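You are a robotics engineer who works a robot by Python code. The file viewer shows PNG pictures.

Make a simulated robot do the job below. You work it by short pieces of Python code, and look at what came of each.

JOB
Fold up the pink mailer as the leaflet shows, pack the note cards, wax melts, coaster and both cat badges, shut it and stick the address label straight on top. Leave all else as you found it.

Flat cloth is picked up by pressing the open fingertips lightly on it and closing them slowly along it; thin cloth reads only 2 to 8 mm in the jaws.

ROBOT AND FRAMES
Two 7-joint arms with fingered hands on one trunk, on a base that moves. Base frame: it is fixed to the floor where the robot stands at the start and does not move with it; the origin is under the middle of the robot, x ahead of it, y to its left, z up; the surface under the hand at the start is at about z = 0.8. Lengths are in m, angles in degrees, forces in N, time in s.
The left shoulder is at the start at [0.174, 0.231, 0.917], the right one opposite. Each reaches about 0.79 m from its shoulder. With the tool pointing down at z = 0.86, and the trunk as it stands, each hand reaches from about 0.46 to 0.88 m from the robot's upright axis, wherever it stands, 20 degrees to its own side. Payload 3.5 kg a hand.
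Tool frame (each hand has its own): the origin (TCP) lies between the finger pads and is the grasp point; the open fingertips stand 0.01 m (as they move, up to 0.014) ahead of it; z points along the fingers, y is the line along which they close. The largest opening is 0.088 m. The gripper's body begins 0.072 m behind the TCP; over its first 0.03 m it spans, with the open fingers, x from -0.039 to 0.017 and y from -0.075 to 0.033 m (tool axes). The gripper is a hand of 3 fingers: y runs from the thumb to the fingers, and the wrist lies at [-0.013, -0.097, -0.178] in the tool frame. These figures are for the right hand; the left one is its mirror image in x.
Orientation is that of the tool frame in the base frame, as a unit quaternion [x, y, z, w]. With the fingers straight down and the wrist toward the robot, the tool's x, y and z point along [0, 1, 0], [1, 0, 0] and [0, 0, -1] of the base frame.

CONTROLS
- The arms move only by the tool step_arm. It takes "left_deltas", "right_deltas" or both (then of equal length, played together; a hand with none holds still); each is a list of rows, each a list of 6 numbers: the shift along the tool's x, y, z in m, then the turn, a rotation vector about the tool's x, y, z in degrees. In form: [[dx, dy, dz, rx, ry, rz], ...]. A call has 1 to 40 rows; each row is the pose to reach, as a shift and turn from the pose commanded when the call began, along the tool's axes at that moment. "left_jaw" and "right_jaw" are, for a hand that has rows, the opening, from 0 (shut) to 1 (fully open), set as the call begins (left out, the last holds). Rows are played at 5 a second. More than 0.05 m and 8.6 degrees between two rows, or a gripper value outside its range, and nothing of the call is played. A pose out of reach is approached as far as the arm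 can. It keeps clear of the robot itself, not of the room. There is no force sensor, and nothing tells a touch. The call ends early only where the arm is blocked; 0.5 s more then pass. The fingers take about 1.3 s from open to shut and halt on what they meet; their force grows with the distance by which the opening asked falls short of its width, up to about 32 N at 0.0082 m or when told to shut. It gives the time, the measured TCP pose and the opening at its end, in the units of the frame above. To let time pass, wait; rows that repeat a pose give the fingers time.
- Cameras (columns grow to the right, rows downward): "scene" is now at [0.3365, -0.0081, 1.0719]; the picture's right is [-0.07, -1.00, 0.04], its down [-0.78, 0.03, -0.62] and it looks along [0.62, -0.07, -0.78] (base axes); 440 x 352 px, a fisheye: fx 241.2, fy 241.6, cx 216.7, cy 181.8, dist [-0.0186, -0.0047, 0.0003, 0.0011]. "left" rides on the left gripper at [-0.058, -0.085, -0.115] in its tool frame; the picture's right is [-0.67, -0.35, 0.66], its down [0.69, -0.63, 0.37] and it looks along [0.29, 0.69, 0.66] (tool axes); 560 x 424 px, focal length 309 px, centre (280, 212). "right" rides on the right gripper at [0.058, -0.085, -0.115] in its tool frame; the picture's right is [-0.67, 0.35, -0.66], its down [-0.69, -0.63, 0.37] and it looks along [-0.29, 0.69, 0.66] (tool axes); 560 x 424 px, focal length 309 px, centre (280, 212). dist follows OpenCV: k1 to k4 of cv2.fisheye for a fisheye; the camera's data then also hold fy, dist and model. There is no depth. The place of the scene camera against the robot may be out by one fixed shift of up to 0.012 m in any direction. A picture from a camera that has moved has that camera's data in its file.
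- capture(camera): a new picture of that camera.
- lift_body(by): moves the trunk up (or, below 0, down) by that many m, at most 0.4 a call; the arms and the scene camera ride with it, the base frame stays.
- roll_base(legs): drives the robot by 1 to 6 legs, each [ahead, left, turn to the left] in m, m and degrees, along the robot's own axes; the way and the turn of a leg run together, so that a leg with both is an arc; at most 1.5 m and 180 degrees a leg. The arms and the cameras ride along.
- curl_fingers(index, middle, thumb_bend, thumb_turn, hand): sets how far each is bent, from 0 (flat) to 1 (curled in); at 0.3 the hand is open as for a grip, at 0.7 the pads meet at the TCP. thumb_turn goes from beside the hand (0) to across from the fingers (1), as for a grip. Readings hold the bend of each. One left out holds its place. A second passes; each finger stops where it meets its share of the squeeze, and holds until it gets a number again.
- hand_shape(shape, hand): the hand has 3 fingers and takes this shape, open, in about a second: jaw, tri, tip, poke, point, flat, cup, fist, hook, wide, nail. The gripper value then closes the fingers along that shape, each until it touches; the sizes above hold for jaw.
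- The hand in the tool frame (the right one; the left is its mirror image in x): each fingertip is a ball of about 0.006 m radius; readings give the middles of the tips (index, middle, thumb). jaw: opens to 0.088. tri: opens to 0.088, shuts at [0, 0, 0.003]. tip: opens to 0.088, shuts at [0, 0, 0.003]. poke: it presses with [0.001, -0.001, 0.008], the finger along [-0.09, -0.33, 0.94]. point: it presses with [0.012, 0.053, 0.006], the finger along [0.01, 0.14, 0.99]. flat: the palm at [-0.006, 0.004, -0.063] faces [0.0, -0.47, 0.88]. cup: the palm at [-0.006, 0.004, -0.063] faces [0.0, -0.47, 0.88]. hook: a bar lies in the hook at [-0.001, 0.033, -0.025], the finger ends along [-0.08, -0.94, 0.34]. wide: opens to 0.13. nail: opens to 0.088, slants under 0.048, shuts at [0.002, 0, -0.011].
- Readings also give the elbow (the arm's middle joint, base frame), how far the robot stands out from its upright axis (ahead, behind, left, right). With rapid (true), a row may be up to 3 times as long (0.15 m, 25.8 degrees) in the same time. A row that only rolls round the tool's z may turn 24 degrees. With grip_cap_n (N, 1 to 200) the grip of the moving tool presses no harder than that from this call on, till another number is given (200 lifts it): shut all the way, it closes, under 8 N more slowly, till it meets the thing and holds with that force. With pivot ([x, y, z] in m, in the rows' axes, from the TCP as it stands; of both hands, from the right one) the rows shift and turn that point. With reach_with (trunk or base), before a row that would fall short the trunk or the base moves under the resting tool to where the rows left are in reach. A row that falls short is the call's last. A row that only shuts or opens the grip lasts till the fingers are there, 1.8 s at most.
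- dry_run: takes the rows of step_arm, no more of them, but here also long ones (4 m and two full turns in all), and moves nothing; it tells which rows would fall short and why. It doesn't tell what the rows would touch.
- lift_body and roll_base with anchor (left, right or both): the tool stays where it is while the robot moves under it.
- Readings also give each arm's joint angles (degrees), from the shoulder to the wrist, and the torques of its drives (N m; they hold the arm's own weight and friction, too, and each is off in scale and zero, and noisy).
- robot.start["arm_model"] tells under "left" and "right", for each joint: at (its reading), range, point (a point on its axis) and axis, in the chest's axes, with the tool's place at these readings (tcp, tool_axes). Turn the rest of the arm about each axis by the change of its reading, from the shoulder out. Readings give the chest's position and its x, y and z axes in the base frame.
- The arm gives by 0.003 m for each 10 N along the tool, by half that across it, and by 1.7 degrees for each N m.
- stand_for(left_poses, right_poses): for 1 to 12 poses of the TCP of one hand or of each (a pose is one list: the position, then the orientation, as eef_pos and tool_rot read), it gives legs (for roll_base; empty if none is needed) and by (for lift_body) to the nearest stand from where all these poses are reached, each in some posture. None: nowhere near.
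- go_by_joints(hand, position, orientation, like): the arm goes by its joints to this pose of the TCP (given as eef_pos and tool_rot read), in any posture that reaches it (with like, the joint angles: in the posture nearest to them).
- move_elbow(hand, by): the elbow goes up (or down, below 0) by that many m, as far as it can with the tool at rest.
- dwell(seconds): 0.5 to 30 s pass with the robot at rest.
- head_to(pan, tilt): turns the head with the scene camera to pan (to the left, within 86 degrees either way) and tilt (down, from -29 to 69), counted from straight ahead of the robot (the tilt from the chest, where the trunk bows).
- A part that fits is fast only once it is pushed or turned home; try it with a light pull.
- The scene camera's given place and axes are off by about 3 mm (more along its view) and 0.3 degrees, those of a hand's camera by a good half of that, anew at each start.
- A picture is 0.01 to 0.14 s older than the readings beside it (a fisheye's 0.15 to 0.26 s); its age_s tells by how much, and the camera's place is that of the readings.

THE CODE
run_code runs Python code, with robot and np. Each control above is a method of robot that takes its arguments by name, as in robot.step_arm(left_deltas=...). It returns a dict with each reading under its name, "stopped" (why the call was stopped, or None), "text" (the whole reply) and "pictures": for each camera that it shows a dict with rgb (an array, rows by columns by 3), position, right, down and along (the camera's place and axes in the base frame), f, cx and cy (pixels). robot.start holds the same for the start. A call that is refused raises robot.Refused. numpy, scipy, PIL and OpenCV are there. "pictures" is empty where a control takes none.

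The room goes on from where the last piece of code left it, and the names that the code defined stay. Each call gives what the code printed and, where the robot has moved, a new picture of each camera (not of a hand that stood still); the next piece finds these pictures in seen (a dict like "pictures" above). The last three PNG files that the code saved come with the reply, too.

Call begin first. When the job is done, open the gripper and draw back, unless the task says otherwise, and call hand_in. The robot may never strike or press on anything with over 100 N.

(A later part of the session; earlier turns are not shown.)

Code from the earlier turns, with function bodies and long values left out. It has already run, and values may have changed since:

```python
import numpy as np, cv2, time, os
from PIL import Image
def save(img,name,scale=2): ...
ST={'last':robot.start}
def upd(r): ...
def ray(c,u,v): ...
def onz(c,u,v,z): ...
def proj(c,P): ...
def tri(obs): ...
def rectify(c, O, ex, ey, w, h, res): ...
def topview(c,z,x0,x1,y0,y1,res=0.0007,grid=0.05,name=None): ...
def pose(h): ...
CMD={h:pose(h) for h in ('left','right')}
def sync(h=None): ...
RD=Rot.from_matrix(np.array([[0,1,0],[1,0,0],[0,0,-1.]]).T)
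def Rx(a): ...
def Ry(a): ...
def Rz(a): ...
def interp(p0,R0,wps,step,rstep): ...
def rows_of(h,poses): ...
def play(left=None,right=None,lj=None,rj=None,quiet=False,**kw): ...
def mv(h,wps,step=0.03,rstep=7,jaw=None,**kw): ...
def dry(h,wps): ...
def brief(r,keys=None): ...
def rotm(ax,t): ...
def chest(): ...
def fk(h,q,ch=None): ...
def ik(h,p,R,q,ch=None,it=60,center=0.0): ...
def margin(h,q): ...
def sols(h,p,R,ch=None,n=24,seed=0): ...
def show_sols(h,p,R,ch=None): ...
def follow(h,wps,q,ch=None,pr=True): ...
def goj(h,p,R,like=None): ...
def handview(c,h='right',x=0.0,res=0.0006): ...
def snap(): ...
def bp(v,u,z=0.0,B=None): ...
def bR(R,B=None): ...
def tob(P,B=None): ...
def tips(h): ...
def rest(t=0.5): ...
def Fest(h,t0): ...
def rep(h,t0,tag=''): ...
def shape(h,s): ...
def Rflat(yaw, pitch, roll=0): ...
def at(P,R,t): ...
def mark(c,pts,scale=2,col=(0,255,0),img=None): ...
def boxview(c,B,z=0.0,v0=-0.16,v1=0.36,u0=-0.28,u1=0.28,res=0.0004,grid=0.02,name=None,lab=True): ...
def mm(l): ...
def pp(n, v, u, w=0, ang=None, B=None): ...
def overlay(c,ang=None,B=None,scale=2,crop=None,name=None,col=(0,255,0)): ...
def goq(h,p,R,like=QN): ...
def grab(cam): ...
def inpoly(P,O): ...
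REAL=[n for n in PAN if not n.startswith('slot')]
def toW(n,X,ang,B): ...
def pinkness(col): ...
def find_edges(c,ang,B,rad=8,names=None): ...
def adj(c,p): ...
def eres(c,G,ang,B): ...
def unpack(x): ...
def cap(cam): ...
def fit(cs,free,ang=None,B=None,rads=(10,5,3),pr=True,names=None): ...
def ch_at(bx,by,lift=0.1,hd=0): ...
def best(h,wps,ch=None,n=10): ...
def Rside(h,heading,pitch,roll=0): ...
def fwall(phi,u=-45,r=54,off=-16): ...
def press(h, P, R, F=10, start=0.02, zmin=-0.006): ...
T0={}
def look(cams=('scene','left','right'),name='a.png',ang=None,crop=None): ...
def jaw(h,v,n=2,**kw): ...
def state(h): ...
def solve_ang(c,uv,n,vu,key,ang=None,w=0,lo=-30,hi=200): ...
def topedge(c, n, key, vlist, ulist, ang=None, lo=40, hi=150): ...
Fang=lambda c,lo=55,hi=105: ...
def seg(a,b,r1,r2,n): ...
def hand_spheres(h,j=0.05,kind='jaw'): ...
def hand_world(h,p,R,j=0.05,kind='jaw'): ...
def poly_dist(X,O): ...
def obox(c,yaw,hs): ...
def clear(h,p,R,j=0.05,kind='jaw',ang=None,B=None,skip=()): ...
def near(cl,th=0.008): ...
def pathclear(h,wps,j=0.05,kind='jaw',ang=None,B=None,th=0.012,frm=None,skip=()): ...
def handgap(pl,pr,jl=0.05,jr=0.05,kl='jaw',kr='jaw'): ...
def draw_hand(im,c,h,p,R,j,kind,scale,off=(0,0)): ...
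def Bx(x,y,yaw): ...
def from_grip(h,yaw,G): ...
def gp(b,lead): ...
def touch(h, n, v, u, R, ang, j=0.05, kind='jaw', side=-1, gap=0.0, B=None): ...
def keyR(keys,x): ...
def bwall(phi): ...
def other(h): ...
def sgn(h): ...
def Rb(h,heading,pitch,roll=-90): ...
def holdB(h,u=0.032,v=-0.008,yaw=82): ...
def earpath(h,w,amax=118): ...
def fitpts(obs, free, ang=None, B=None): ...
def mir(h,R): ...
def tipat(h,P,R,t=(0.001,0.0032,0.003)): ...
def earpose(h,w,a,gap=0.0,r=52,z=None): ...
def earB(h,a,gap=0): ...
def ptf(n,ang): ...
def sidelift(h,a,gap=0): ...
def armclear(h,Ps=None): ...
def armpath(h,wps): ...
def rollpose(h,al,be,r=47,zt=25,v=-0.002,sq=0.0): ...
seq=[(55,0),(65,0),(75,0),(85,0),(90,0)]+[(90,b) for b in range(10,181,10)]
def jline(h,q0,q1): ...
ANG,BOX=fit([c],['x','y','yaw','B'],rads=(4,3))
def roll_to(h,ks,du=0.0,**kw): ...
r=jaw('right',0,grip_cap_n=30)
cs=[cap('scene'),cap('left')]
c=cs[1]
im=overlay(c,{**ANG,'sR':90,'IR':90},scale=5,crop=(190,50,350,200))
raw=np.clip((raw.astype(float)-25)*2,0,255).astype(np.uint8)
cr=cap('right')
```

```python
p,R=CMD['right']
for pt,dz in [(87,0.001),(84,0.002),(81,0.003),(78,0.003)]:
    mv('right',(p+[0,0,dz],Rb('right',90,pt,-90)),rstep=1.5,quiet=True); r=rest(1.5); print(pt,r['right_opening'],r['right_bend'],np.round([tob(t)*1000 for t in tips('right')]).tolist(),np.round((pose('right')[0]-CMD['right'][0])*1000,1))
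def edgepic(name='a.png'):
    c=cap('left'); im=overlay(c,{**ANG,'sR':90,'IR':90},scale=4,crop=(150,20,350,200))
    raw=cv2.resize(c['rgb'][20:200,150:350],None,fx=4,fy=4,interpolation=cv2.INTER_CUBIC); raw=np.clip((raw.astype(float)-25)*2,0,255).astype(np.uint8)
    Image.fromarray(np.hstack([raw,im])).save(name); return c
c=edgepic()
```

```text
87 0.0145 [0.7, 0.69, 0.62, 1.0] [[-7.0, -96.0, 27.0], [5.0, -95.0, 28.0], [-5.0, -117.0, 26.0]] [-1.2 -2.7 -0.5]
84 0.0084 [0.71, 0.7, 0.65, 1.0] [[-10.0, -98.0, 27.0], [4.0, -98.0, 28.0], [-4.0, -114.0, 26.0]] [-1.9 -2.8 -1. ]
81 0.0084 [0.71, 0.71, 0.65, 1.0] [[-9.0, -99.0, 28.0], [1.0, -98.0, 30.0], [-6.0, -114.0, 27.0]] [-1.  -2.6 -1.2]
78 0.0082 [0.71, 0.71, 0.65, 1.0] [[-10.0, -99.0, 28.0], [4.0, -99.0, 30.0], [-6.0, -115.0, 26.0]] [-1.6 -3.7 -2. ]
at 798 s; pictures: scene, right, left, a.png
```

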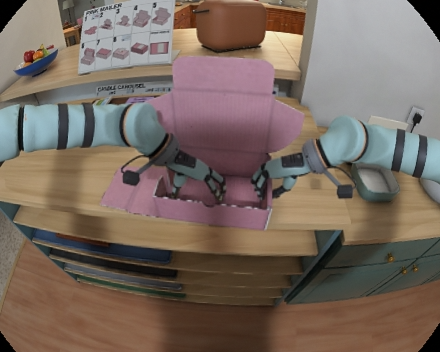

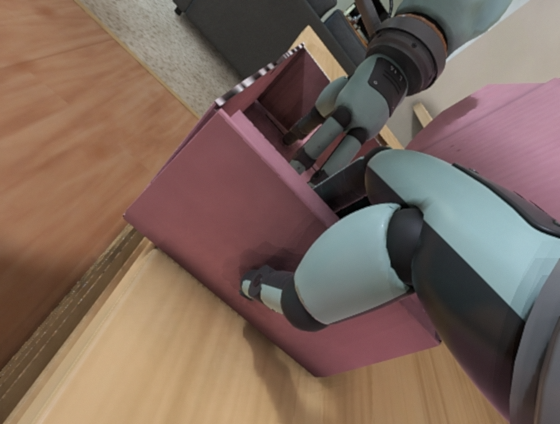

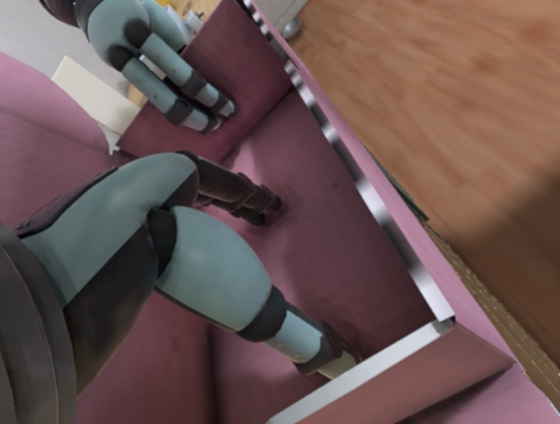

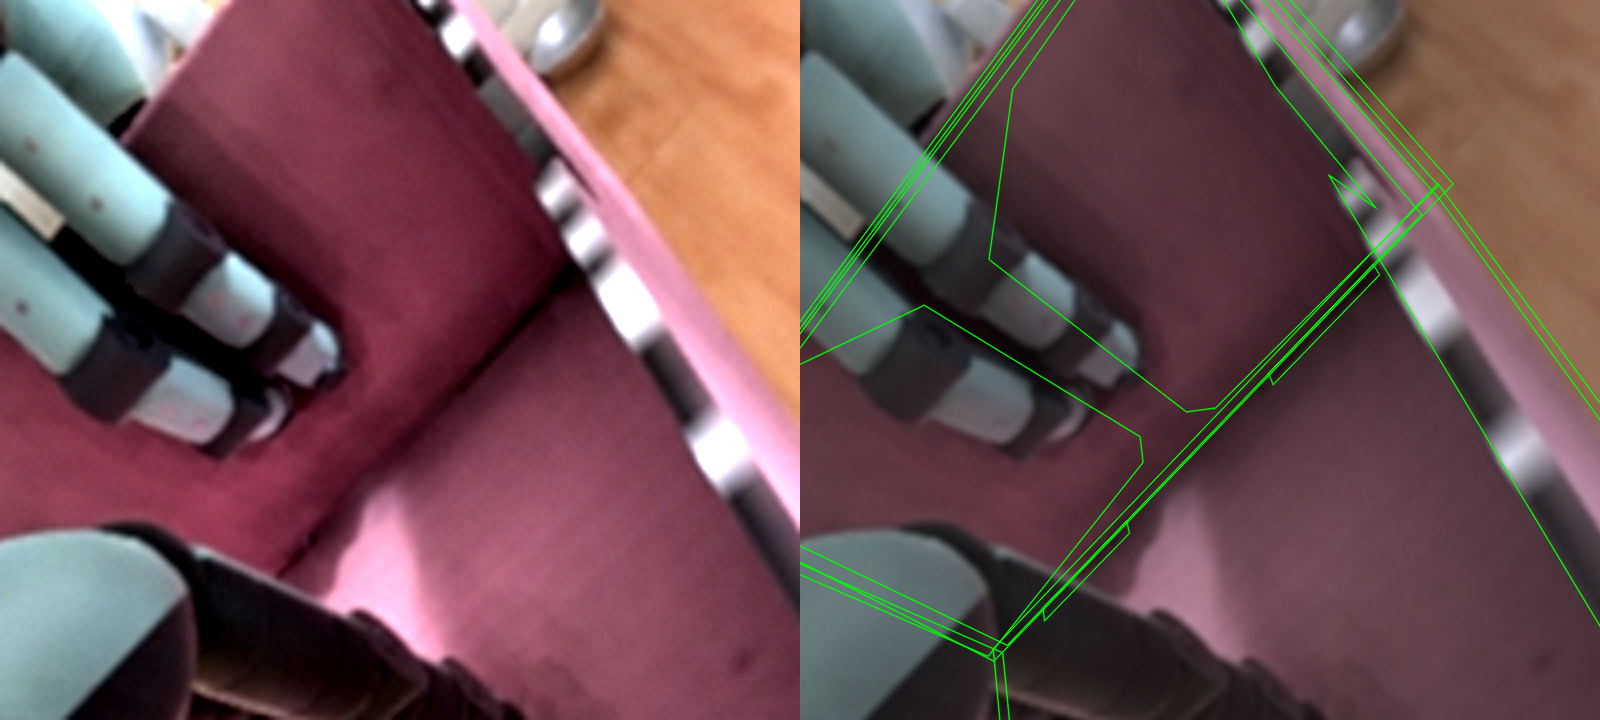

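```python
for pt,dz in [(84,0.002),(90,0.001),(93,0.0)]:
    mv('right',(p+[0,0,dz],Rb('right',90,pt,-90)),rstep=2,quiet=True); r=rest(1); print(pt,r['right_opening'])
rest(12)
mv('right',(p,Rb('right',90,88,-90)),rstep=2,quiet=True)
for j in (0.2,0.35,0.5): r=jaw('right',j); print(r['right_opening'])
rest(2)
c=edgepic(); cs=look(('scene','right'),name='b.png')
```

```text
84 0.0084
90 0.008
93 0.009
0.0181
0.0317
0.0428
at 824 s; pictures: scene, right, a.png, b.png
```

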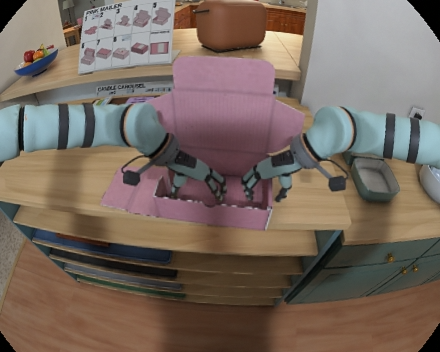

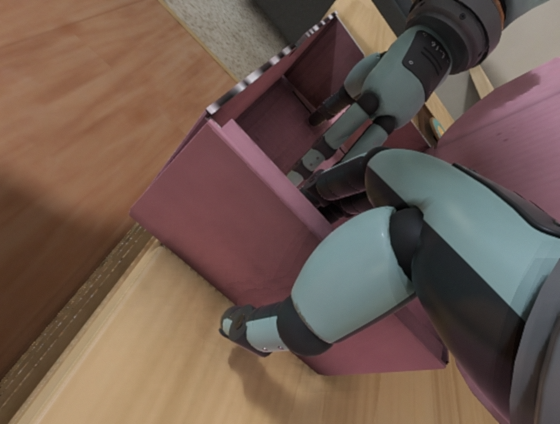

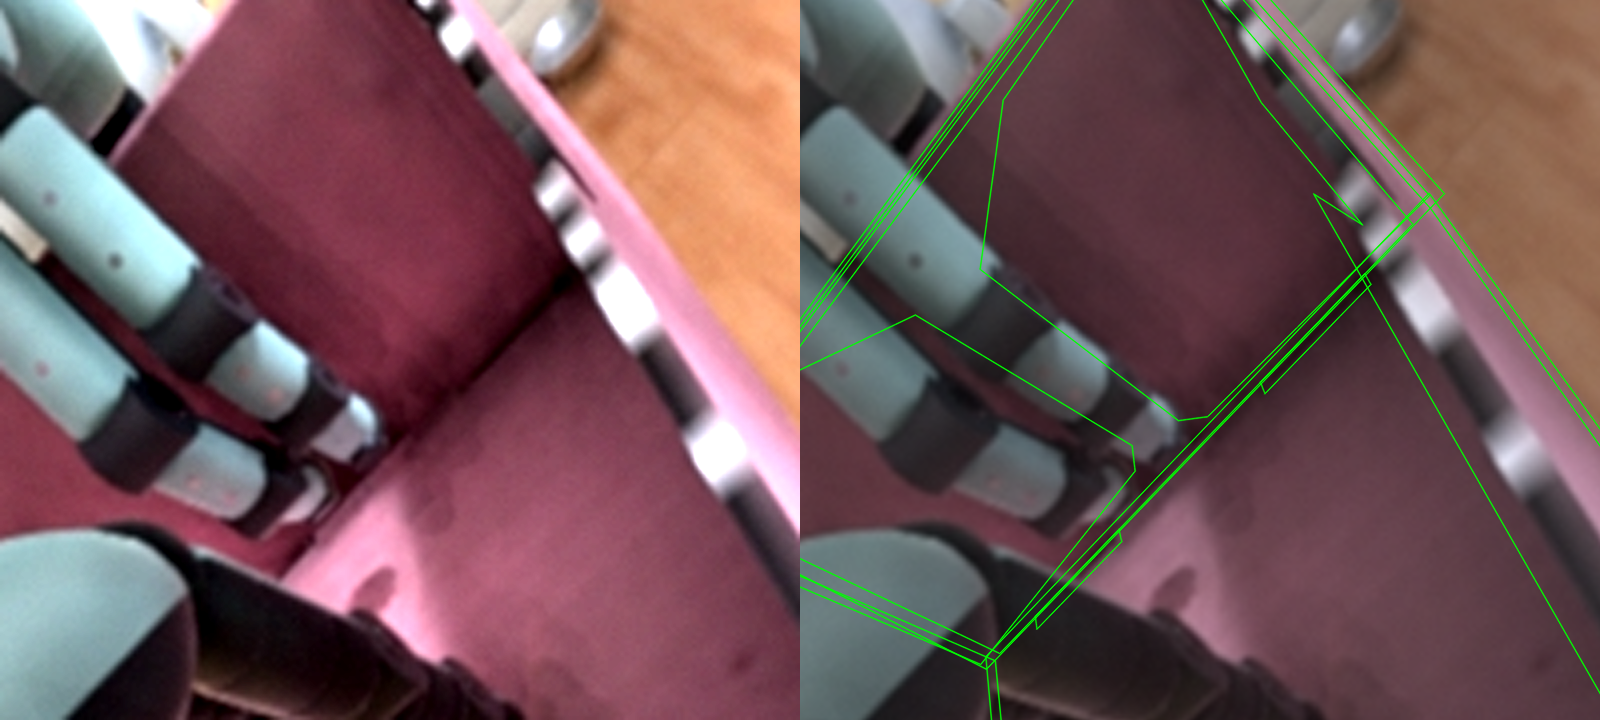

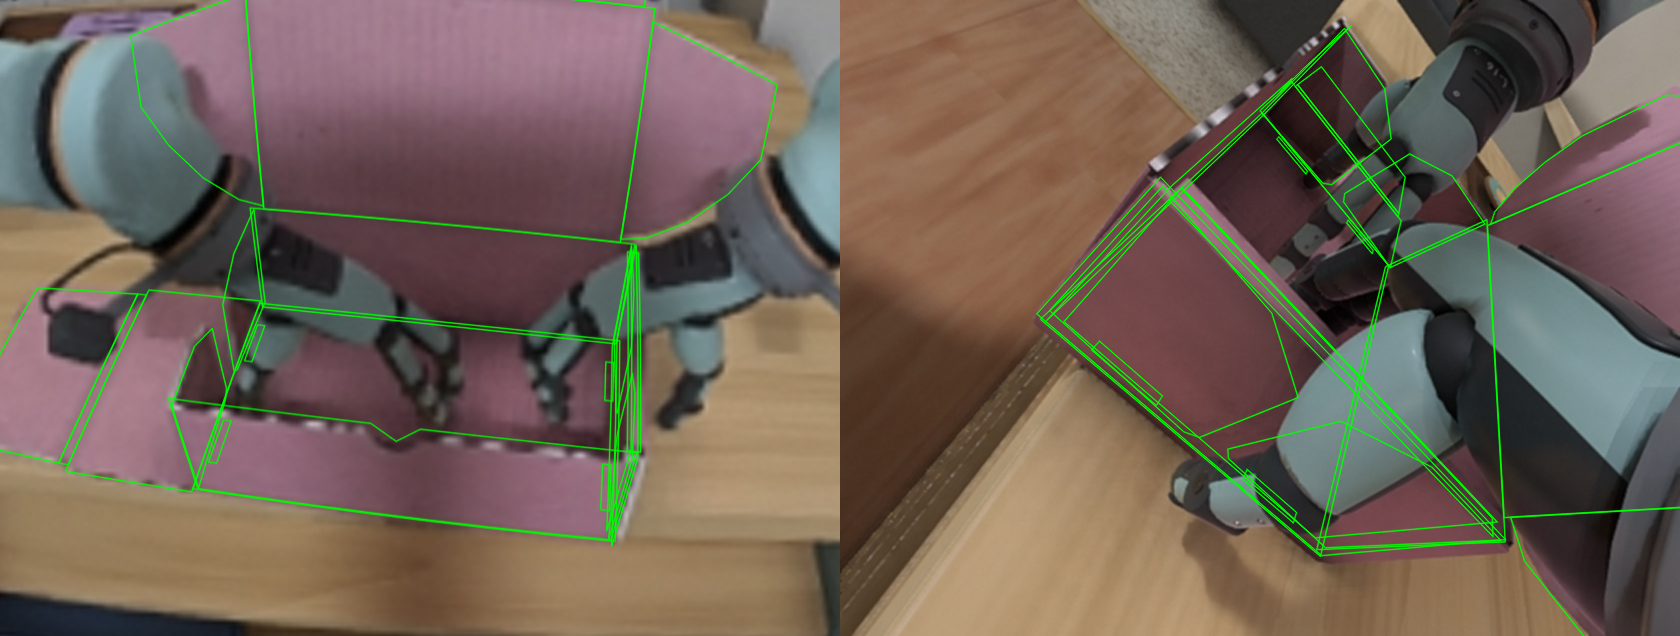

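```python
ANG.update(SR=90,sR=90,IR=90,eFR=90,eBR=90,F=87)
p,R=CMD['left']
wl=[(p+[0,0,0.02],R),(p+[-0.005,0,0.11],R),(bp(-0.05,0.17,0.15),R)]
pathclear('left',wl,j=1,th=0.008); mv('left',wl,step=0.02,rstep=5)
jaw('left',0.05)
G=np.array([-0.002,-0.105,0.04]); Rg=Rb('right',90,90,-90)
mv('right',(bp(*G),Rg),step=0.01); r=jaw('right',0,grip_cap_n=25); print(r['right_opening'])
o=bp(*G)-Rz(-2).apply(G); B2=Bx(o[0],o[1],-2); print(o)
mv('right',(bp(*G,B=B2)+[0,0,0.0005],Rz(8.5)*Rg),step=0.005,rstep=1.5); rest()
c=cap('scene'); ANG,BOX=fit([c],['x','y','yaw','B'],B=B2,rads=(12,6,3))
cs=look(('scene','left'))
```

```text
left n=27 indextip/base:2@0 middletip/base:2@0 thumbtip/base:3@0 indextip/table:5@0 middletip/table:5@0 thumbtip/table:6@0
left at [0.4161 0.2151 0.9533] err mm [-3.3  0.5  0.1] deg 0.3 open 0.0827
right at [ 0.423  -0.0647  0.8414] err mm [-2.9 -0.2 -1.8] deg 0.1 open 0.0428
0.0033
[0.4316 0.0404 0.8032]
right at [ 0.4241 -0.0646  0.8425] err mm [-1.8 -0.1 -1.2] deg 0.4 open 0.002
fit [0.4428 0.036  0.8032] yaw -7.5 {'B': 85.9} res [0.34] {'base': 37, 'F': 45, 'B': 2, 'lid': 2, 'T': 37, 'eBL': 7, 'wL': 19, 'SL': 20, 'IL': 42, 'eFR': 10, 'wR': 13, 'SR': 21, 'sR': 9}
at 836 s; pictures: scene, right, left, a.png
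```

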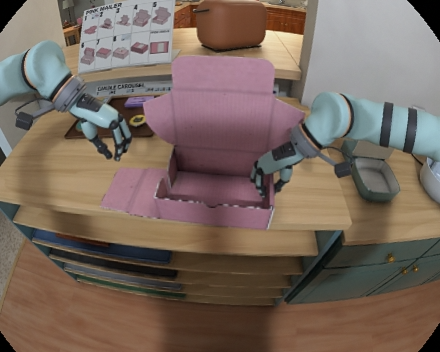

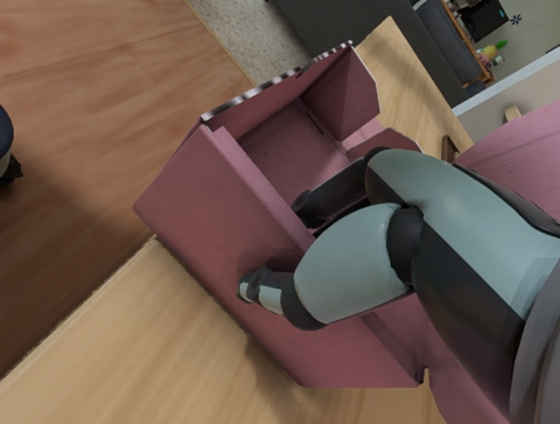

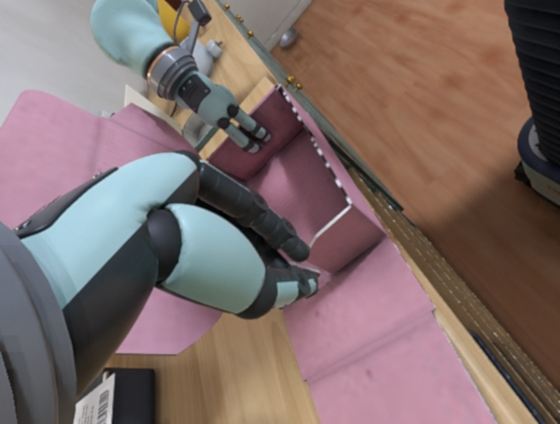

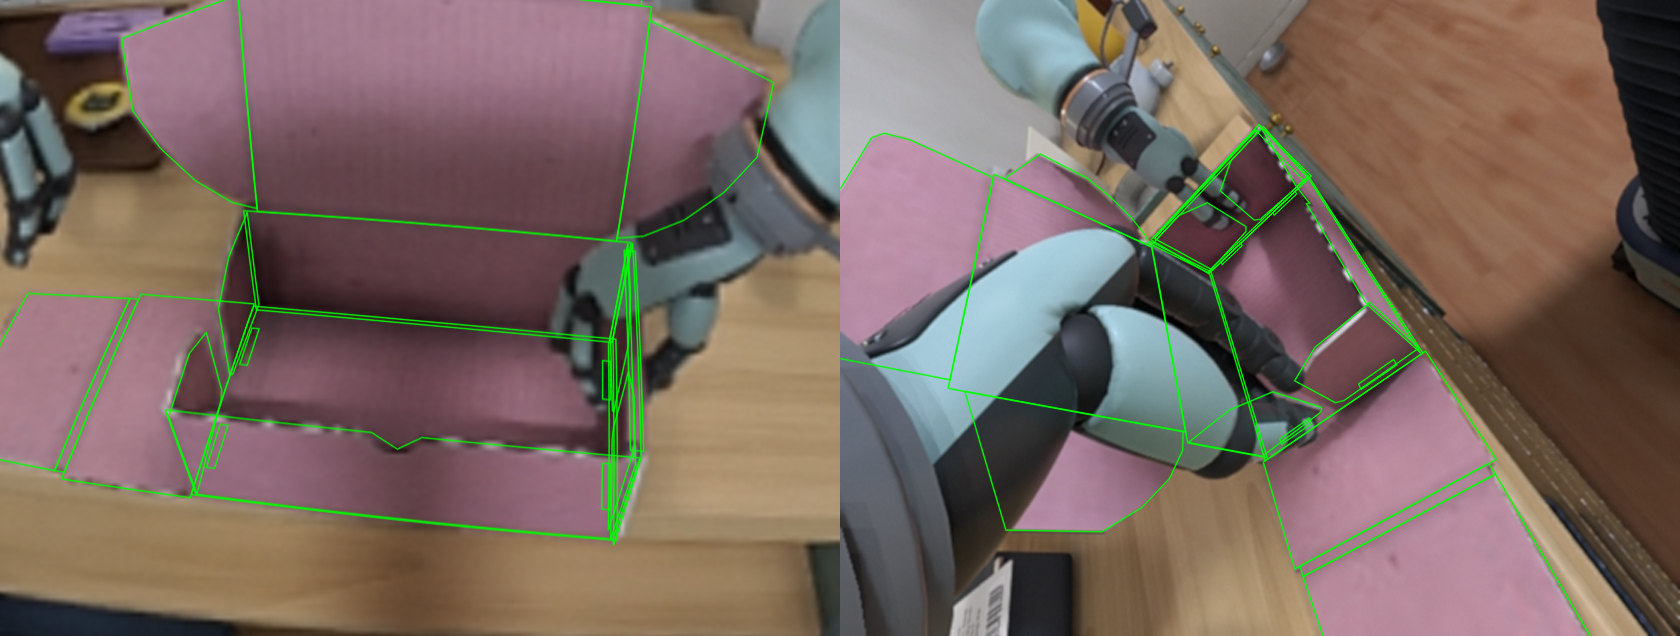

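```python
r=jaw('right',0.14); print(r['right_opening'])
mv('right',(bp(*G),Rb('right',90,90,-90)),rstep=3,quiet=True)
Rl=bR(Rx(0)*Ry(8)*Rz(-85)*RD)
Rl=bR(Ry(12)*Rz(-85)*RD)
wl=[(bp(-0.035,0.07,0.14),Rl),(bp(-0.042,0.068,0.04),Rl)]
pathclear('left',wl,th=0.015); print(near(clear('left',bp(-0.055,0.068,0.04),Rl),0.01), handgap(wl[-1],CMD['right']))
mv('left',wl,step=0.02,rstep=5)
mv('left',(bp(-0.054-0.020,0.068,0.04),Rl),step=0.004); rest()
mv('left',[(bp(-0.06,0.068,0.04),Rl),(bp(-0.06,0.068,0.13),Rl),(bp(-0.10,0.17,0.14),Rl)],step=0.02); rest()
c=cap('scene'); ANG,BOX=fit([c],['x','y','yaw','B'],B=B2,rads=(12,6,3))
print('overhang mm',[round((0.3695+(P[1]+0.2609)*0.0686-P[0])*1000) for P in (bp(-0.071,0.165),bp(-0.071,-0.1))])
cs=look(('scene','left'))
```

```text
0.0137
left n=22 thumb/eFL:12@21
indextip/F:4 index/F:7 thumbtip/F:7 (96, 'middle', 'index')
left at [0.4112 0.1112 0.8437] err mm [1.2 2.3 0.5] deg 0.2 open 0.004
left at [0.3792 0.1147 0.8435] err mm [0.9 1.7 0.3] deg 0.3 open 0.0039
left at [0.3641 0.2187 0.9429] err mm [-1.7  1.2 -0.3] deg 0.3 open 0.004
fit [0.4307 0.037  0.8032] yaw -4.0 {'B': 86.4} res [0.35] {'base': 36, 'F': 45, 'B': 2, 'lid': 1, 'T': 37, 'eBL': 6, 'wL': 15, 'SL': 21, 'IL': 34, 'eFR': 10, 'wR': 16, 'SR': 24, 'sR': 12}
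overhang mm [30, 31]
at 849 s; pictures: scene, right, left, a.png
```

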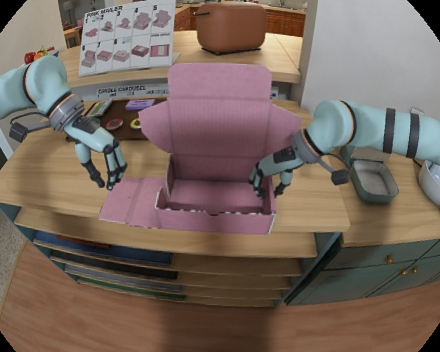

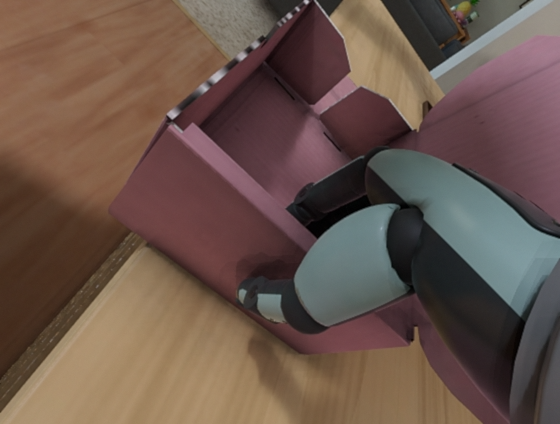

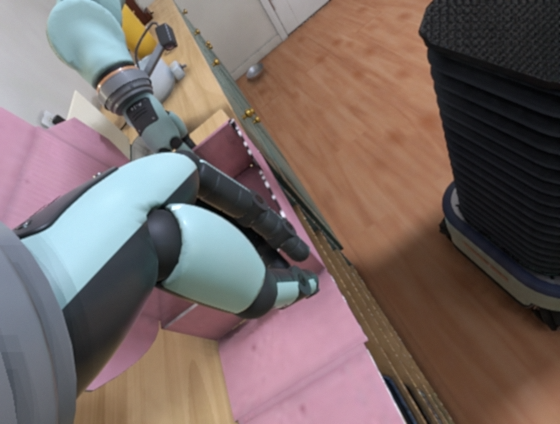

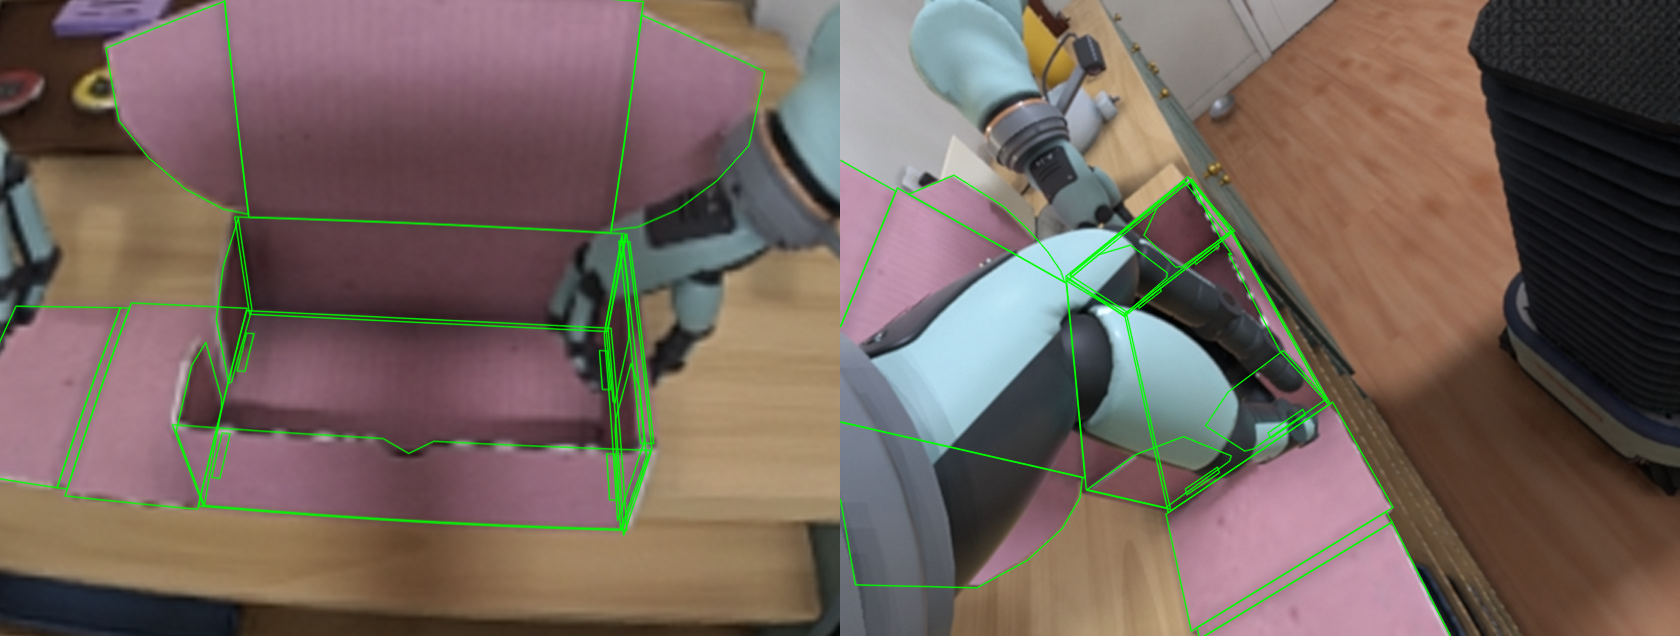

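```python
jaw('right',0.4); p,R=CMD['right']
phr,Rhr=holdB('right',u=0.034,v=-0.004)
wr=[(p+[0,0,0.075],R),(phr+[0,0,0.105],Rhr)]
pathclear('right',wr,j=0.4,th=0.008); mv('right',wr,step=0.02); jaw('right',1,grip_cap_n=200); rest(1)
pathclear('right',[(phr,Rhr)],1,th=0.015,skip=('base','table'))
press('right',phr,Rhr,F=15,zmin=-0.010)
p0,R0=sidelift('left',-10)
wl=[(bp(-0.11,0.17,0.09),Rside('left',-55,50,0)),(bp(-0.115,0.175,0.02),Rside('left',-38,20,0)),(p0+Rz(BOX['yaw']).apply([-0.04,0.01,-0.002]),R0),(p0,R0)]
SLp=[sidelift('left',a) for a in range(-5,91,5)]
pathclear('left',wl,th=0.012); print(dry('left',wl+SLp[::2])[:300]); armpath('left',wl+SLp)
for a in (30,45,55,65,75): print(a,{k[0]:round(v*1000) for k,v in clear('left',*sidelift('left',a),ang={**ANG,'SL':a}).items() if k[1]=='table' and k[0] in('camera','wrist','flange','thumb','thumbtip')})
```

```text
right n=16 
right at [0.4245 0.0031 0.918 ] err mm [ 0.1 -0.3  0.8] deg 0.3 open 0.035
right n=11 thumbtip/IR:11@9 thumbtip/sR:11@3 thumbtip/eFR:15@5
right press dz -0.008 F [-2.  -2.4 16.9] tips [[-2.0, 14.0, 7.0], [12.0, 12.0, 7.0], [-11.0, -86.0, 5.0]]
left n=40 middletip/SL:8@39 middle/SL:9@39 thumbtip/table:10@39
every row is in reach
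left fingertips at the last pose, as now bent (base frame): [[0.413, 0.161, 0.859], [0.427, 0.16, 0.863], [0.421, 0.172, 0.848]]
left forearm ('table', -14) margin 21 err 0.000 [ 72.  63. -65.  80. -23.  74.  45.]
30 {'camera': 41, 'flange': 33, 'thumb': 13, 'thumbtip': 5, 'wrist': 22}
45 {'camera': 27, 'flange': 12, 'thumb': 17, 'thumbtip': 15, 'wrist': -14}
55 {'camera': 26, 'flange': 21, 'thumb': 26, 'thumbtip': 23, 'wrist': -3}
65 {'camera': 24, 'flange': 35, 'thumb': 36, 'thumbtip': 31, 'wrist': 14}
75 {'camera': 26, 'flange': 48, 'thumb': 43, 'thumbtip': 38, 'wrist': 28}
at 868 s; pictures: scene, right
```

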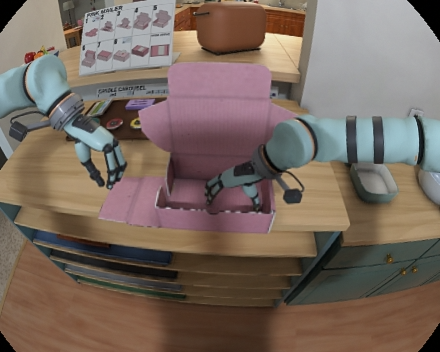

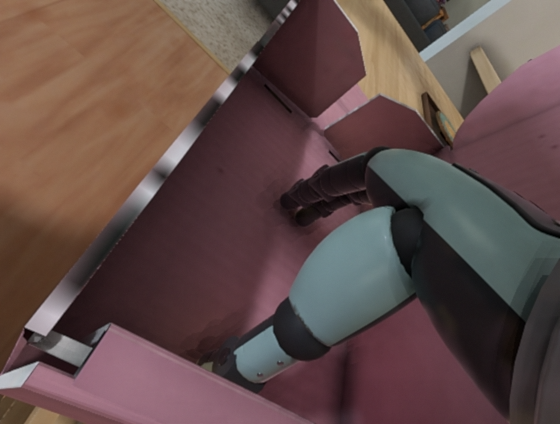

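```python
for a in (20,32,45,58,70):
    res=[]
    for hd in range(30,81,10):
        for pt in range(0,41,8):
            for ro in (0,-25,-50,-75,-100):
                R=bR(mir('left',Rside('right',hd,pt,ro))); v=np.interp(a,[0,20,45,75],[-62,-61,-54,-22]); an={**ANG,'SL':a}
                p=touch('left','SL',v,164,R,an); cl=clear('left',p,R,ang=an,skip=[n for n in REAL if n not in('SL','IL','sL')]+['tray','printer','feeder','feederlid','sideboard','wall','shelf'])
                tb=min(x for k,x in cl.items() if k[1]=='table' and k[0] in('camera','wrist','flange','palm')); pn=min(x for k,x in cl.items() if k[1]!='table')
                tt=min(x for k,x in cl.items() if k[1]=='table')
                if tb>0.018 and tt>0.004: res.append((round(pn*1000),hd,pt,ro,round(tb*1000)))
    res.sort(key=lambda r:-r[0]); print(a,res[:14])
```

```text
20 [(0, 30, 0, 0, 64), (0, 30, 8, 0, 66), (0, 40, 0, 0, 40), (0, 40, 8, 0, 40), (0, 40, 16, 0, 43), (-1, 30, 16, 0, 69), (-1, 40, 0, -25, 46), (-1, 40, 24, 0, 44), (-1, 50, 32, 0, 18), (-2, 30, 0, -25, 68), (-2, 40, 8, -25, 48), (-2, 40, 32, 0, 46), (-3, 30, 8, -25, 69), (-3, 30, 24, 0, 71)]
32 [(0, 40, 0, 0, 32), (0, 40, 8, 0, 36), (-1, 30, 0, 0, 57), (-1, 40, 16, 0, 39), (-2, 30, 8, 0, 62), (-2, 40, 0, -25, 43), (-2, 40, 24, 0, 41), (-2, 50, 0, -100, 51), (-2, 50, 32, 0, 21), (-2, 60, 0, -100, 39), (-2, 70, 0, -100, 25), (-3, 30, 0, -25, 65), (-3, 30, 8, -25, 66), (-3, 30, 16, 0, 66)]
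45 [(0, 40, 0, 0, 26), (0, 50, 0, -100, 53), (0, 60, 0, -100, 40), (0, 70, 0, -100, 22), (0, 80, 32, 0, 20), (-1, 30, 0, 0, 52), (-1, 40, 0, -100, 64), (-1, 40, 8, 0, 32), (-1, 50, 0, -50, 22), (-1, 50, 0, -75, 42), (-1, 60, 0, -75, 20), (-1, 60, 8, -100, 45), (-1, 60, 32, 0, 19), (-1, 70, 8, -100, 24)]
58 [(0, 30, 0, -100, 66), (0, 40, 0, -100, 56), (0, 40, 8, -100, 62), (0, 50, 0, -75, 29), (0, 50, 0, -100, 44), (0, 50, 8, -100, 50), (0, 60, 0, -100, 28), (0, 60, 8, -100, 31), (0, 60, 16, -100, 37), (0, 70, 32, 0, 31), (0, 70, 40, 0, 50), (0, 80, 32, 0, 31), (0, 80, 40, 0, 50), (-1, 30, 8, -100, 72)]
70 [(0, 30, 0, -75, 49), (0, 30, 0, -100, 58), (0, 30, 8, -100, 65), (0, 30, 16, -100, 73), (0, 40, 0, -75, 34), (0, 40, 0, -100, 48), (0, 40, 8, -75, 40), (0, 40, 8, -100, 54), (0, 40, 16, -100, 61), (0, 40, 24, -100, 69), (0, 50, 0, -100, 33), (0, 50, 8, -75, 22), (0, 50, 8, -100, 38), (0, 50, 16, -75, 30)]
at 868 s; pictures: none, as the robot has not moved
```

```python
KS=[(0,Rside('right',25,-3,0)),(20,Rside('right',36,3,0)),(45,Rside('right',46,16,-8)),(58,Rside('right',58,29,-12)),(70,Rside('right',72,38,-30)),(92,Rside('right',85,40,-75))]
def sidelift(h,a,gap=0):
    sn='R' if h=='right' else 'L'; s=-sgn(h); R=bR(mir(h,keyR(KS,a)))
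    v=np.interp(a,[0,20,45,75],[-62,-61,-53,-20])
    return touch(h,'S'+sn,v,s*(108+56),R,{**ANG,'S'+sn:a},gap=gap),R
ok=True
for a in range(20,91,7):
    cl=clear('left',*sidelift('left',a),ang={**ANG,'SL':a}); tb=min(x for k,x in cl.items() if k[1]=='table' and k[0] in('camera','wrist','flange','palm')); ok&=tb>0.01
    print(a,round(tb*1000),near(cl,-0.001))
SLp=[sidelift('left',a) for a in range(-5,91,5)]
t=dry('left',wl+SLp[::2]); print(t[:30]); armpath('left',wl+SLp)
if ok and t.startswith('every'):
    r=mv('left',wl,step=0.015,rstep=4); r2=rest(); T0['left']=r2['left_joint torques']; print(r2['left_fingertips'],armclear('left'))
    if not r['bad']:
        mv('left',SLp[:11],quiet=True); state('left'); print(armclear('left')); ANG['SL']=48
cs=look(('scene','right'))
```

```text
20 50 
27 42 
34 36 middle/SL:-1
41 30 middle/SL:-2
48 19 middle/SL:-2
55 5 middle/SL:-2 middle/sL:-2
62 13 middle/IL:-2 middle/sL:-2 middle/SL:-1
69 22 
76 24 
83 29 
90 38 
every row is in reach
left fin
left forearm ('table', 45) margin 21 err 0.000 [ 74.  62. -64.  78. -31.  79.  42.]
at 871 s; pictures: scene, a.png
```

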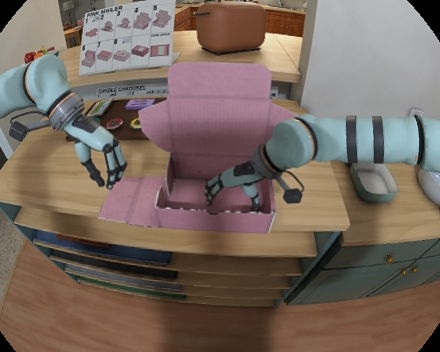

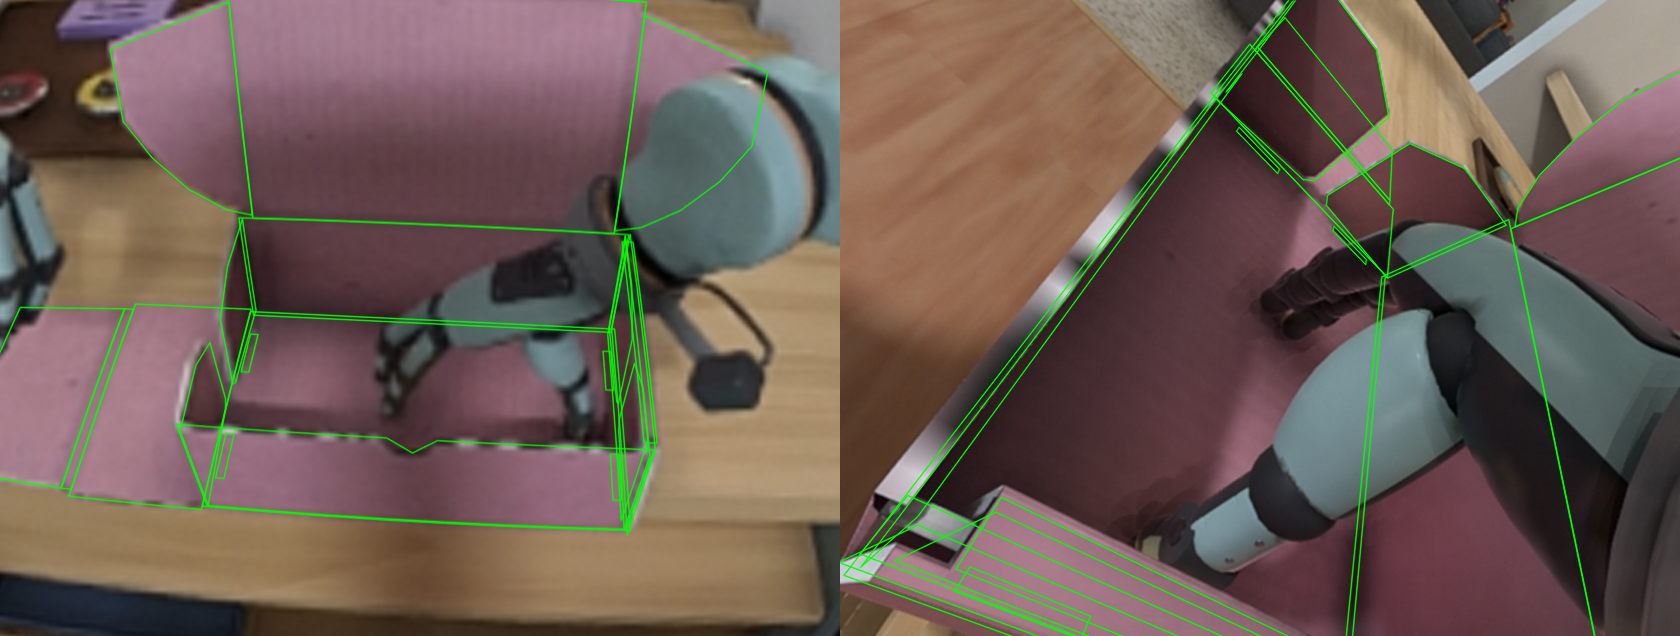

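```python
KS=[(0,Rside('right',25,-3,0)),(20,Rside('right',36,3,0)),(45,Rside('right',44,20,-8)),(58,Rside('right',56,35,-12)),(70,Rside('right',72,40,-30)),(92,Rside('right',85,40,-75))]
ok=True
for a in range(41,70,4):
    cl=clear('left',*sidelift('left',a),ang={**ANG,'SL':a}); tb=min(x for k,x in cl.items() if k[1]=='table' and k[0] in('camera','wrist','flange','palm')); ok&=tb>0.01
    print(a,round(tb*1000),near(cl,-0.002))
SLp=[sidelift('left',a) for a in range(-5,91,5)]
if ok:
    r=mv('left',wl,step=0.015,rstep=4); r2=rest(); T0['left']=r2['left_joint torques']; print(r2['left_fingertips'],armclear('left'))
    if not r['bad']:
        mv('left',SLp[:13],quiet=True); state('left'); print(armclear('left')); ANG['SL']=60
cs=look(('scene','right'))
```

```text
41 37 middle/SL:-2
45 34 middle/SL:-2
49 24 middle/SL:-4
53 20 middle/SL:-5 middle/sL:-2
57 22 middle/SL:-4 middle/sL:-4 middle/IL:-3
61 24 middle/IL:-5 middle/sL:-4 middle/SL:-3
65 26 middle/IL:-3 middle/sL:-2 middle/SL:-2
69 28 
left at [0.3788 0.2046 0.7781] err mm [-1.3  3.1  0.9] deg 0.3 open 0.004
[[-0.0041, 0.0079, 0.0039], [0.0098, 0.0083, 0.0033], [0.0, -0.0087, 0.0019]] ('table', 97)
left F [-10.5   9.1   0.7] err [-2.   1.9  0.2] tool tips [[-4.0, 8.0, 4.0], [9.0, 8.0, 4.0], [0.0, -9.0, 2.0]] box tips [[-50.0, 153.0, 28.0], [-44.0, 149.0, 39.0], [-37.0, 164.0, 30.0]]
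('table', 78)
at 887 s; pictures: scene, left, a.png
```

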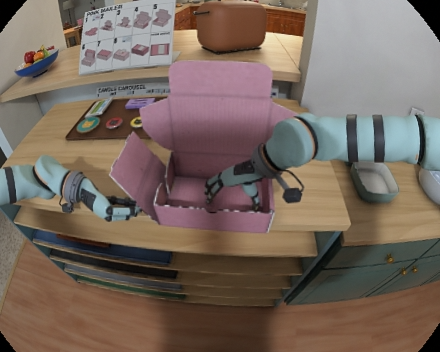

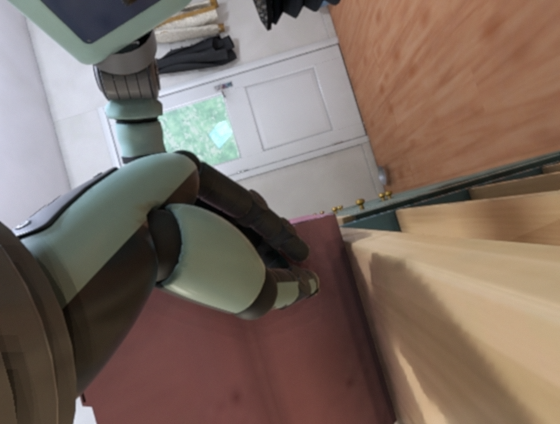

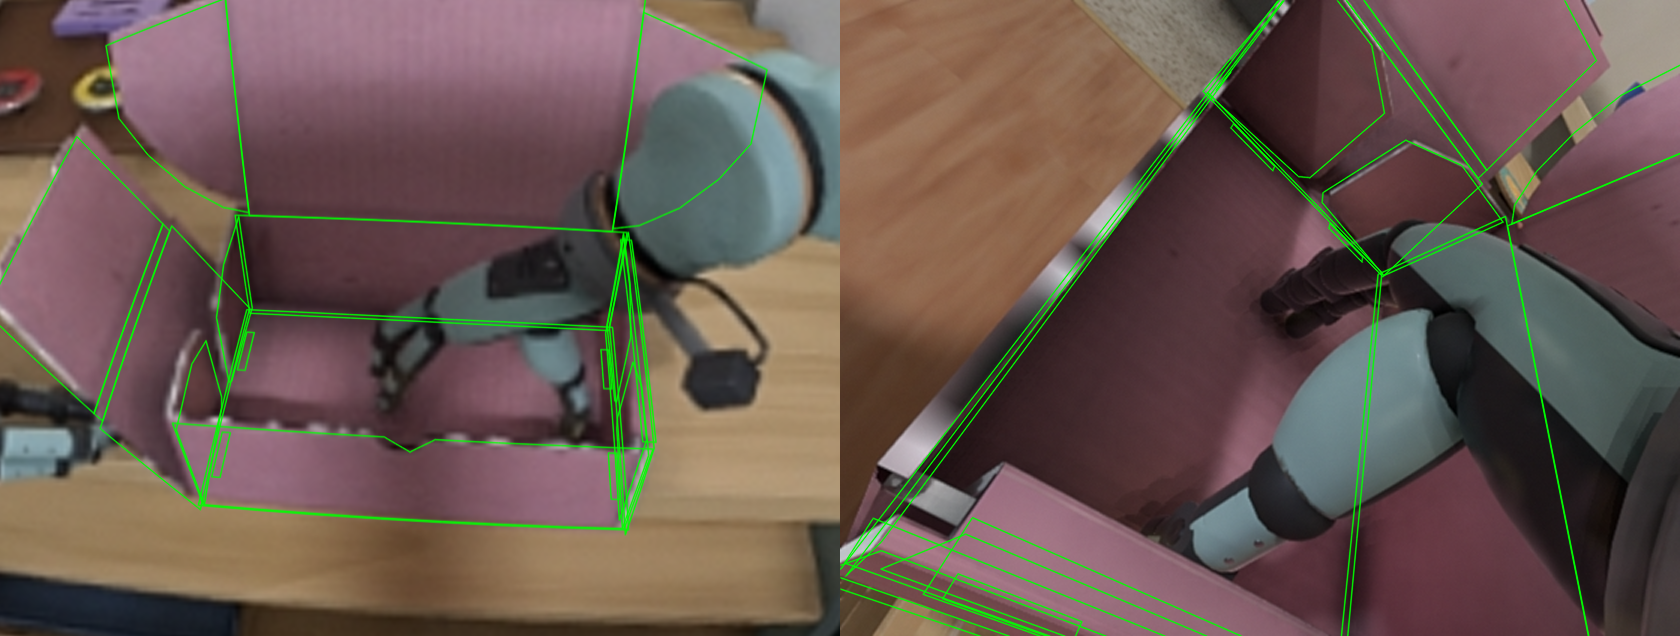

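```python
mv('left',SLp[13:],quiet=True); state('left'); state('right'); rest(10)
c1_=cap('right')
p,R=CMD['left']
mv('left',[(p+Rz(BOX['yaw']).apply([0,0.075,0.0]),R)],step=0.012,quiet=True); rest(1)
c=cap('scene'); ANG,BOX=fit([c],['x','y','yaw','B','SL','IL'],{**ANG,'SL':66},rads=(10,6,3))
W=[rollpose('left',*k)[:2] for k in seq]
ap=[(W[0][0]+Rz(BOX['yaw']).apply([0,0.01,0.0]),W[0][1])]
pathclear('left',ap,j=0.96,th=0.02); print(dry('left',ap+W)[:100]); armpath('left',ap+W)
for k in [(55,0),(90,0),(90,60),(90,120)]:
    p,R,j,an,pt=rollpose('left',*k); print(k,{kk[0]:round(v*1000) for kk,v in clear('left',p,R,j,ang=an).items() if kk[1]=='table' and v<0.04},handgap((p,R),CMD['right'],j,1))
Image.fromarray(np.hstack([overlay(c,scale=4,crop=(80,90,300,249)),overlay(c1_,{**ANG,'SL':90},scale=1.5)])).save('a.png')
```

```text
left F [-12.9  14.3   0.6] err [ 0.2  3.8 -1.3] tool tips [[-4.0, 8.0, 4.0], [9.0, 7.0, 3.0], [0.0, -9.0, 2.0]] box tips [[-26.0, 120.0, 55.0], [-13.0, 120.0, 59.0], [-18.0, 132.0, 46.0]]
right F [ 2.8  0.1 18.3] err [0.4 0.4 8.2] tool tips [[5.0, 50.0, 2.0], [-9.0, 49.0, 4.0], [1.0, -46.0, 1.0]] box tips [[-1.0, 16.0, 9.0], [13.0, 14.0, 7.0], [-11.0, -79.0, 7.0]]
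fit [0.4319 0.0371 0.8032] yaw -4.7 {'B': 86.5, 'SL': 66.7, 'IL': -0.5} res [0.34] {'base': 36, 'F': 45, 'B': 1, 'lid': 2, 'T': 37, 'eBL': 1, 'wL': 18, 'SL': 17, 'IL': 31, 'eFR': 10, 'wR': 8, 'SR': 23, 'sR': 13}
left n=5 middletip/IL:13@0 middle/IL:13@0 thumbtip/table:13@4 indextip/IL:15@0 index/IL:16@0
every row is in reach
left fingertips at the last pose, as now bent (base frame): [[0.43, 0.137, 0.8
left forearm ('table', 23) margin 47 err 0.000 [101.  60. -88.  85. -59.  61.  97.]
(55, 0) {'camera': 30, 'thumb': 27, 'thumbtip': 13, 'wrist': 23} (163, 'indextip', 'index')
(90, 0) {} (115, 'indextip', 'index')
(90, 60) {'camera': 40, 'thumb': 37, 'thumbtip': 23, 'wrist': 33} (66, 'indextip', 'index')
(90, 120) {'thumb': 37, 'thumbtip': 21} (30, 'indextip', 'index')
at 907 s; pictures: scene, left, a.png
```

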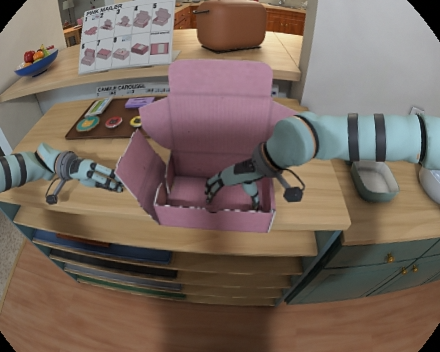

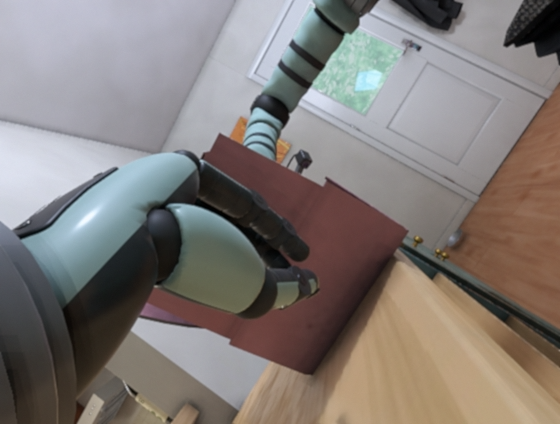

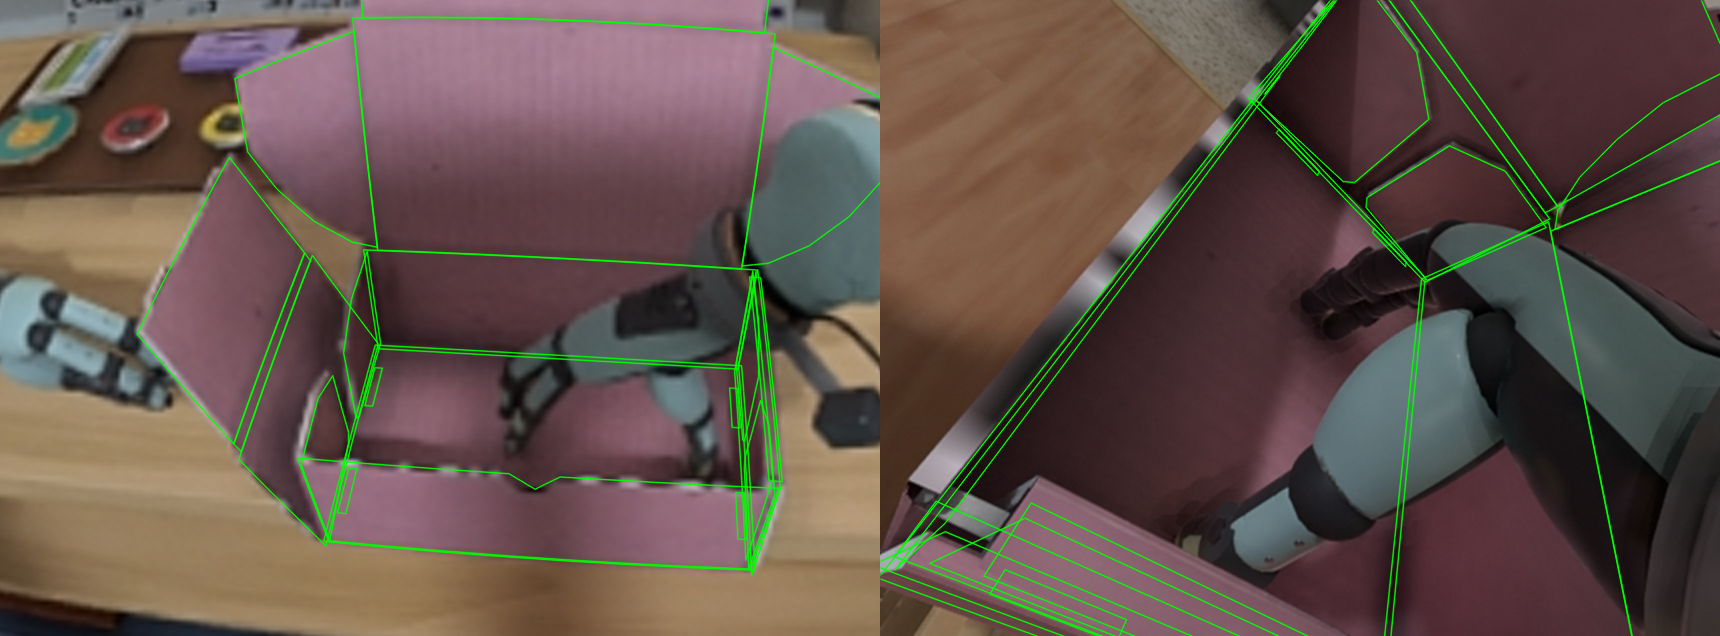

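```python
p,R=CMD['right']
mv('right',(p+[0,0,0.012],R),step=0.004,quiet=True)
phr,Rhr=holdB('right',u=0.040,v=-0.006)
for be in (90,110,130): print(be,near(clear('right',phr,Rhr,1,ang=rollpose('left',90,be)[3],skip=('base','table')),0.015))
press('right',phr,Rhr,F=14,start=0.005,zmin=-0.008)
W=[rollpose('left',*k)[:2] for k in seq]
mv('left',[(W[0][0]+[0,0.025,0.005],W[0][1])],step=0.02,rstep=5,quiet=True)
jaw('left',0.96,grip_cap_n=25); r=rest(1); T0['left']=r['left_joint torques']; print(r['left_fingertips'])
roll_to('left',[(55,0),(65,0),(75,0),(85,0),(90,0)]+[(90,b) for b in range(10,61,10)],du=0.002)
c1_=cap('right'); a1=dict(ANG)
roll_to('left',[(90,b) for b in range(68,121,6)]+[(90,120)],du=0.003)
cs=look(('scene','right'))
```

```text
90 thumbtip/IR:5 thumbtip/eFR:9 thumb/IR:10 thumbtip/SR:11 thumb/eFR:14
110 thumbtip/IR:5 thumbtip/eFR:9 thumb/IR:10 thumbtip/SR:11 index/IL:12 middle/IL:14 thumb/eFR:14
130 thumbtip/IR:5 thumbtip/eFR:9 thumb/IR:10 thumbtip/SR:11 thumb/eFR:14
right press dz -0.008 F [ 1.5 -3.3 15.4] tips [[-6.0, 8.0, 9.0], [8.0, 7.0, 8.0], [-15.0, -92.0, 8.0]]
[[-0.0055, 0.0474, 0.0026], [0.0087, 0.0471, 0.0033], [-0.0002, -0.0484, 0.0024]]
left F [1.2 4.7 1.6] err [-0.6  2.9  0.8] tool tips [[-6.0, 47.0, 3.0], [10.0, 48.0, 2.0], [-0.0, -48.0, 2.0]] box tips [[-10.0, 70.0, 108.0], [5.0, 70.0, 109.0], [-5.0, 120.0, 27.0]]
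j 0.96
left F [-3.5  7.8  4.5] err [-0.   2.   0.4] tool tips [[-5.0, 33.0, 4.0], [9.0, 33.0, 3.0], [-0.0, -36.0, 2.0]] box tips [[-9.0, 57.0, 58.0], [5.0, 58.0, 58.0], [-4.0, 117.0, 23.0]]
j 0.63
at 941 s; pictures: scene, right, left, a.png
```

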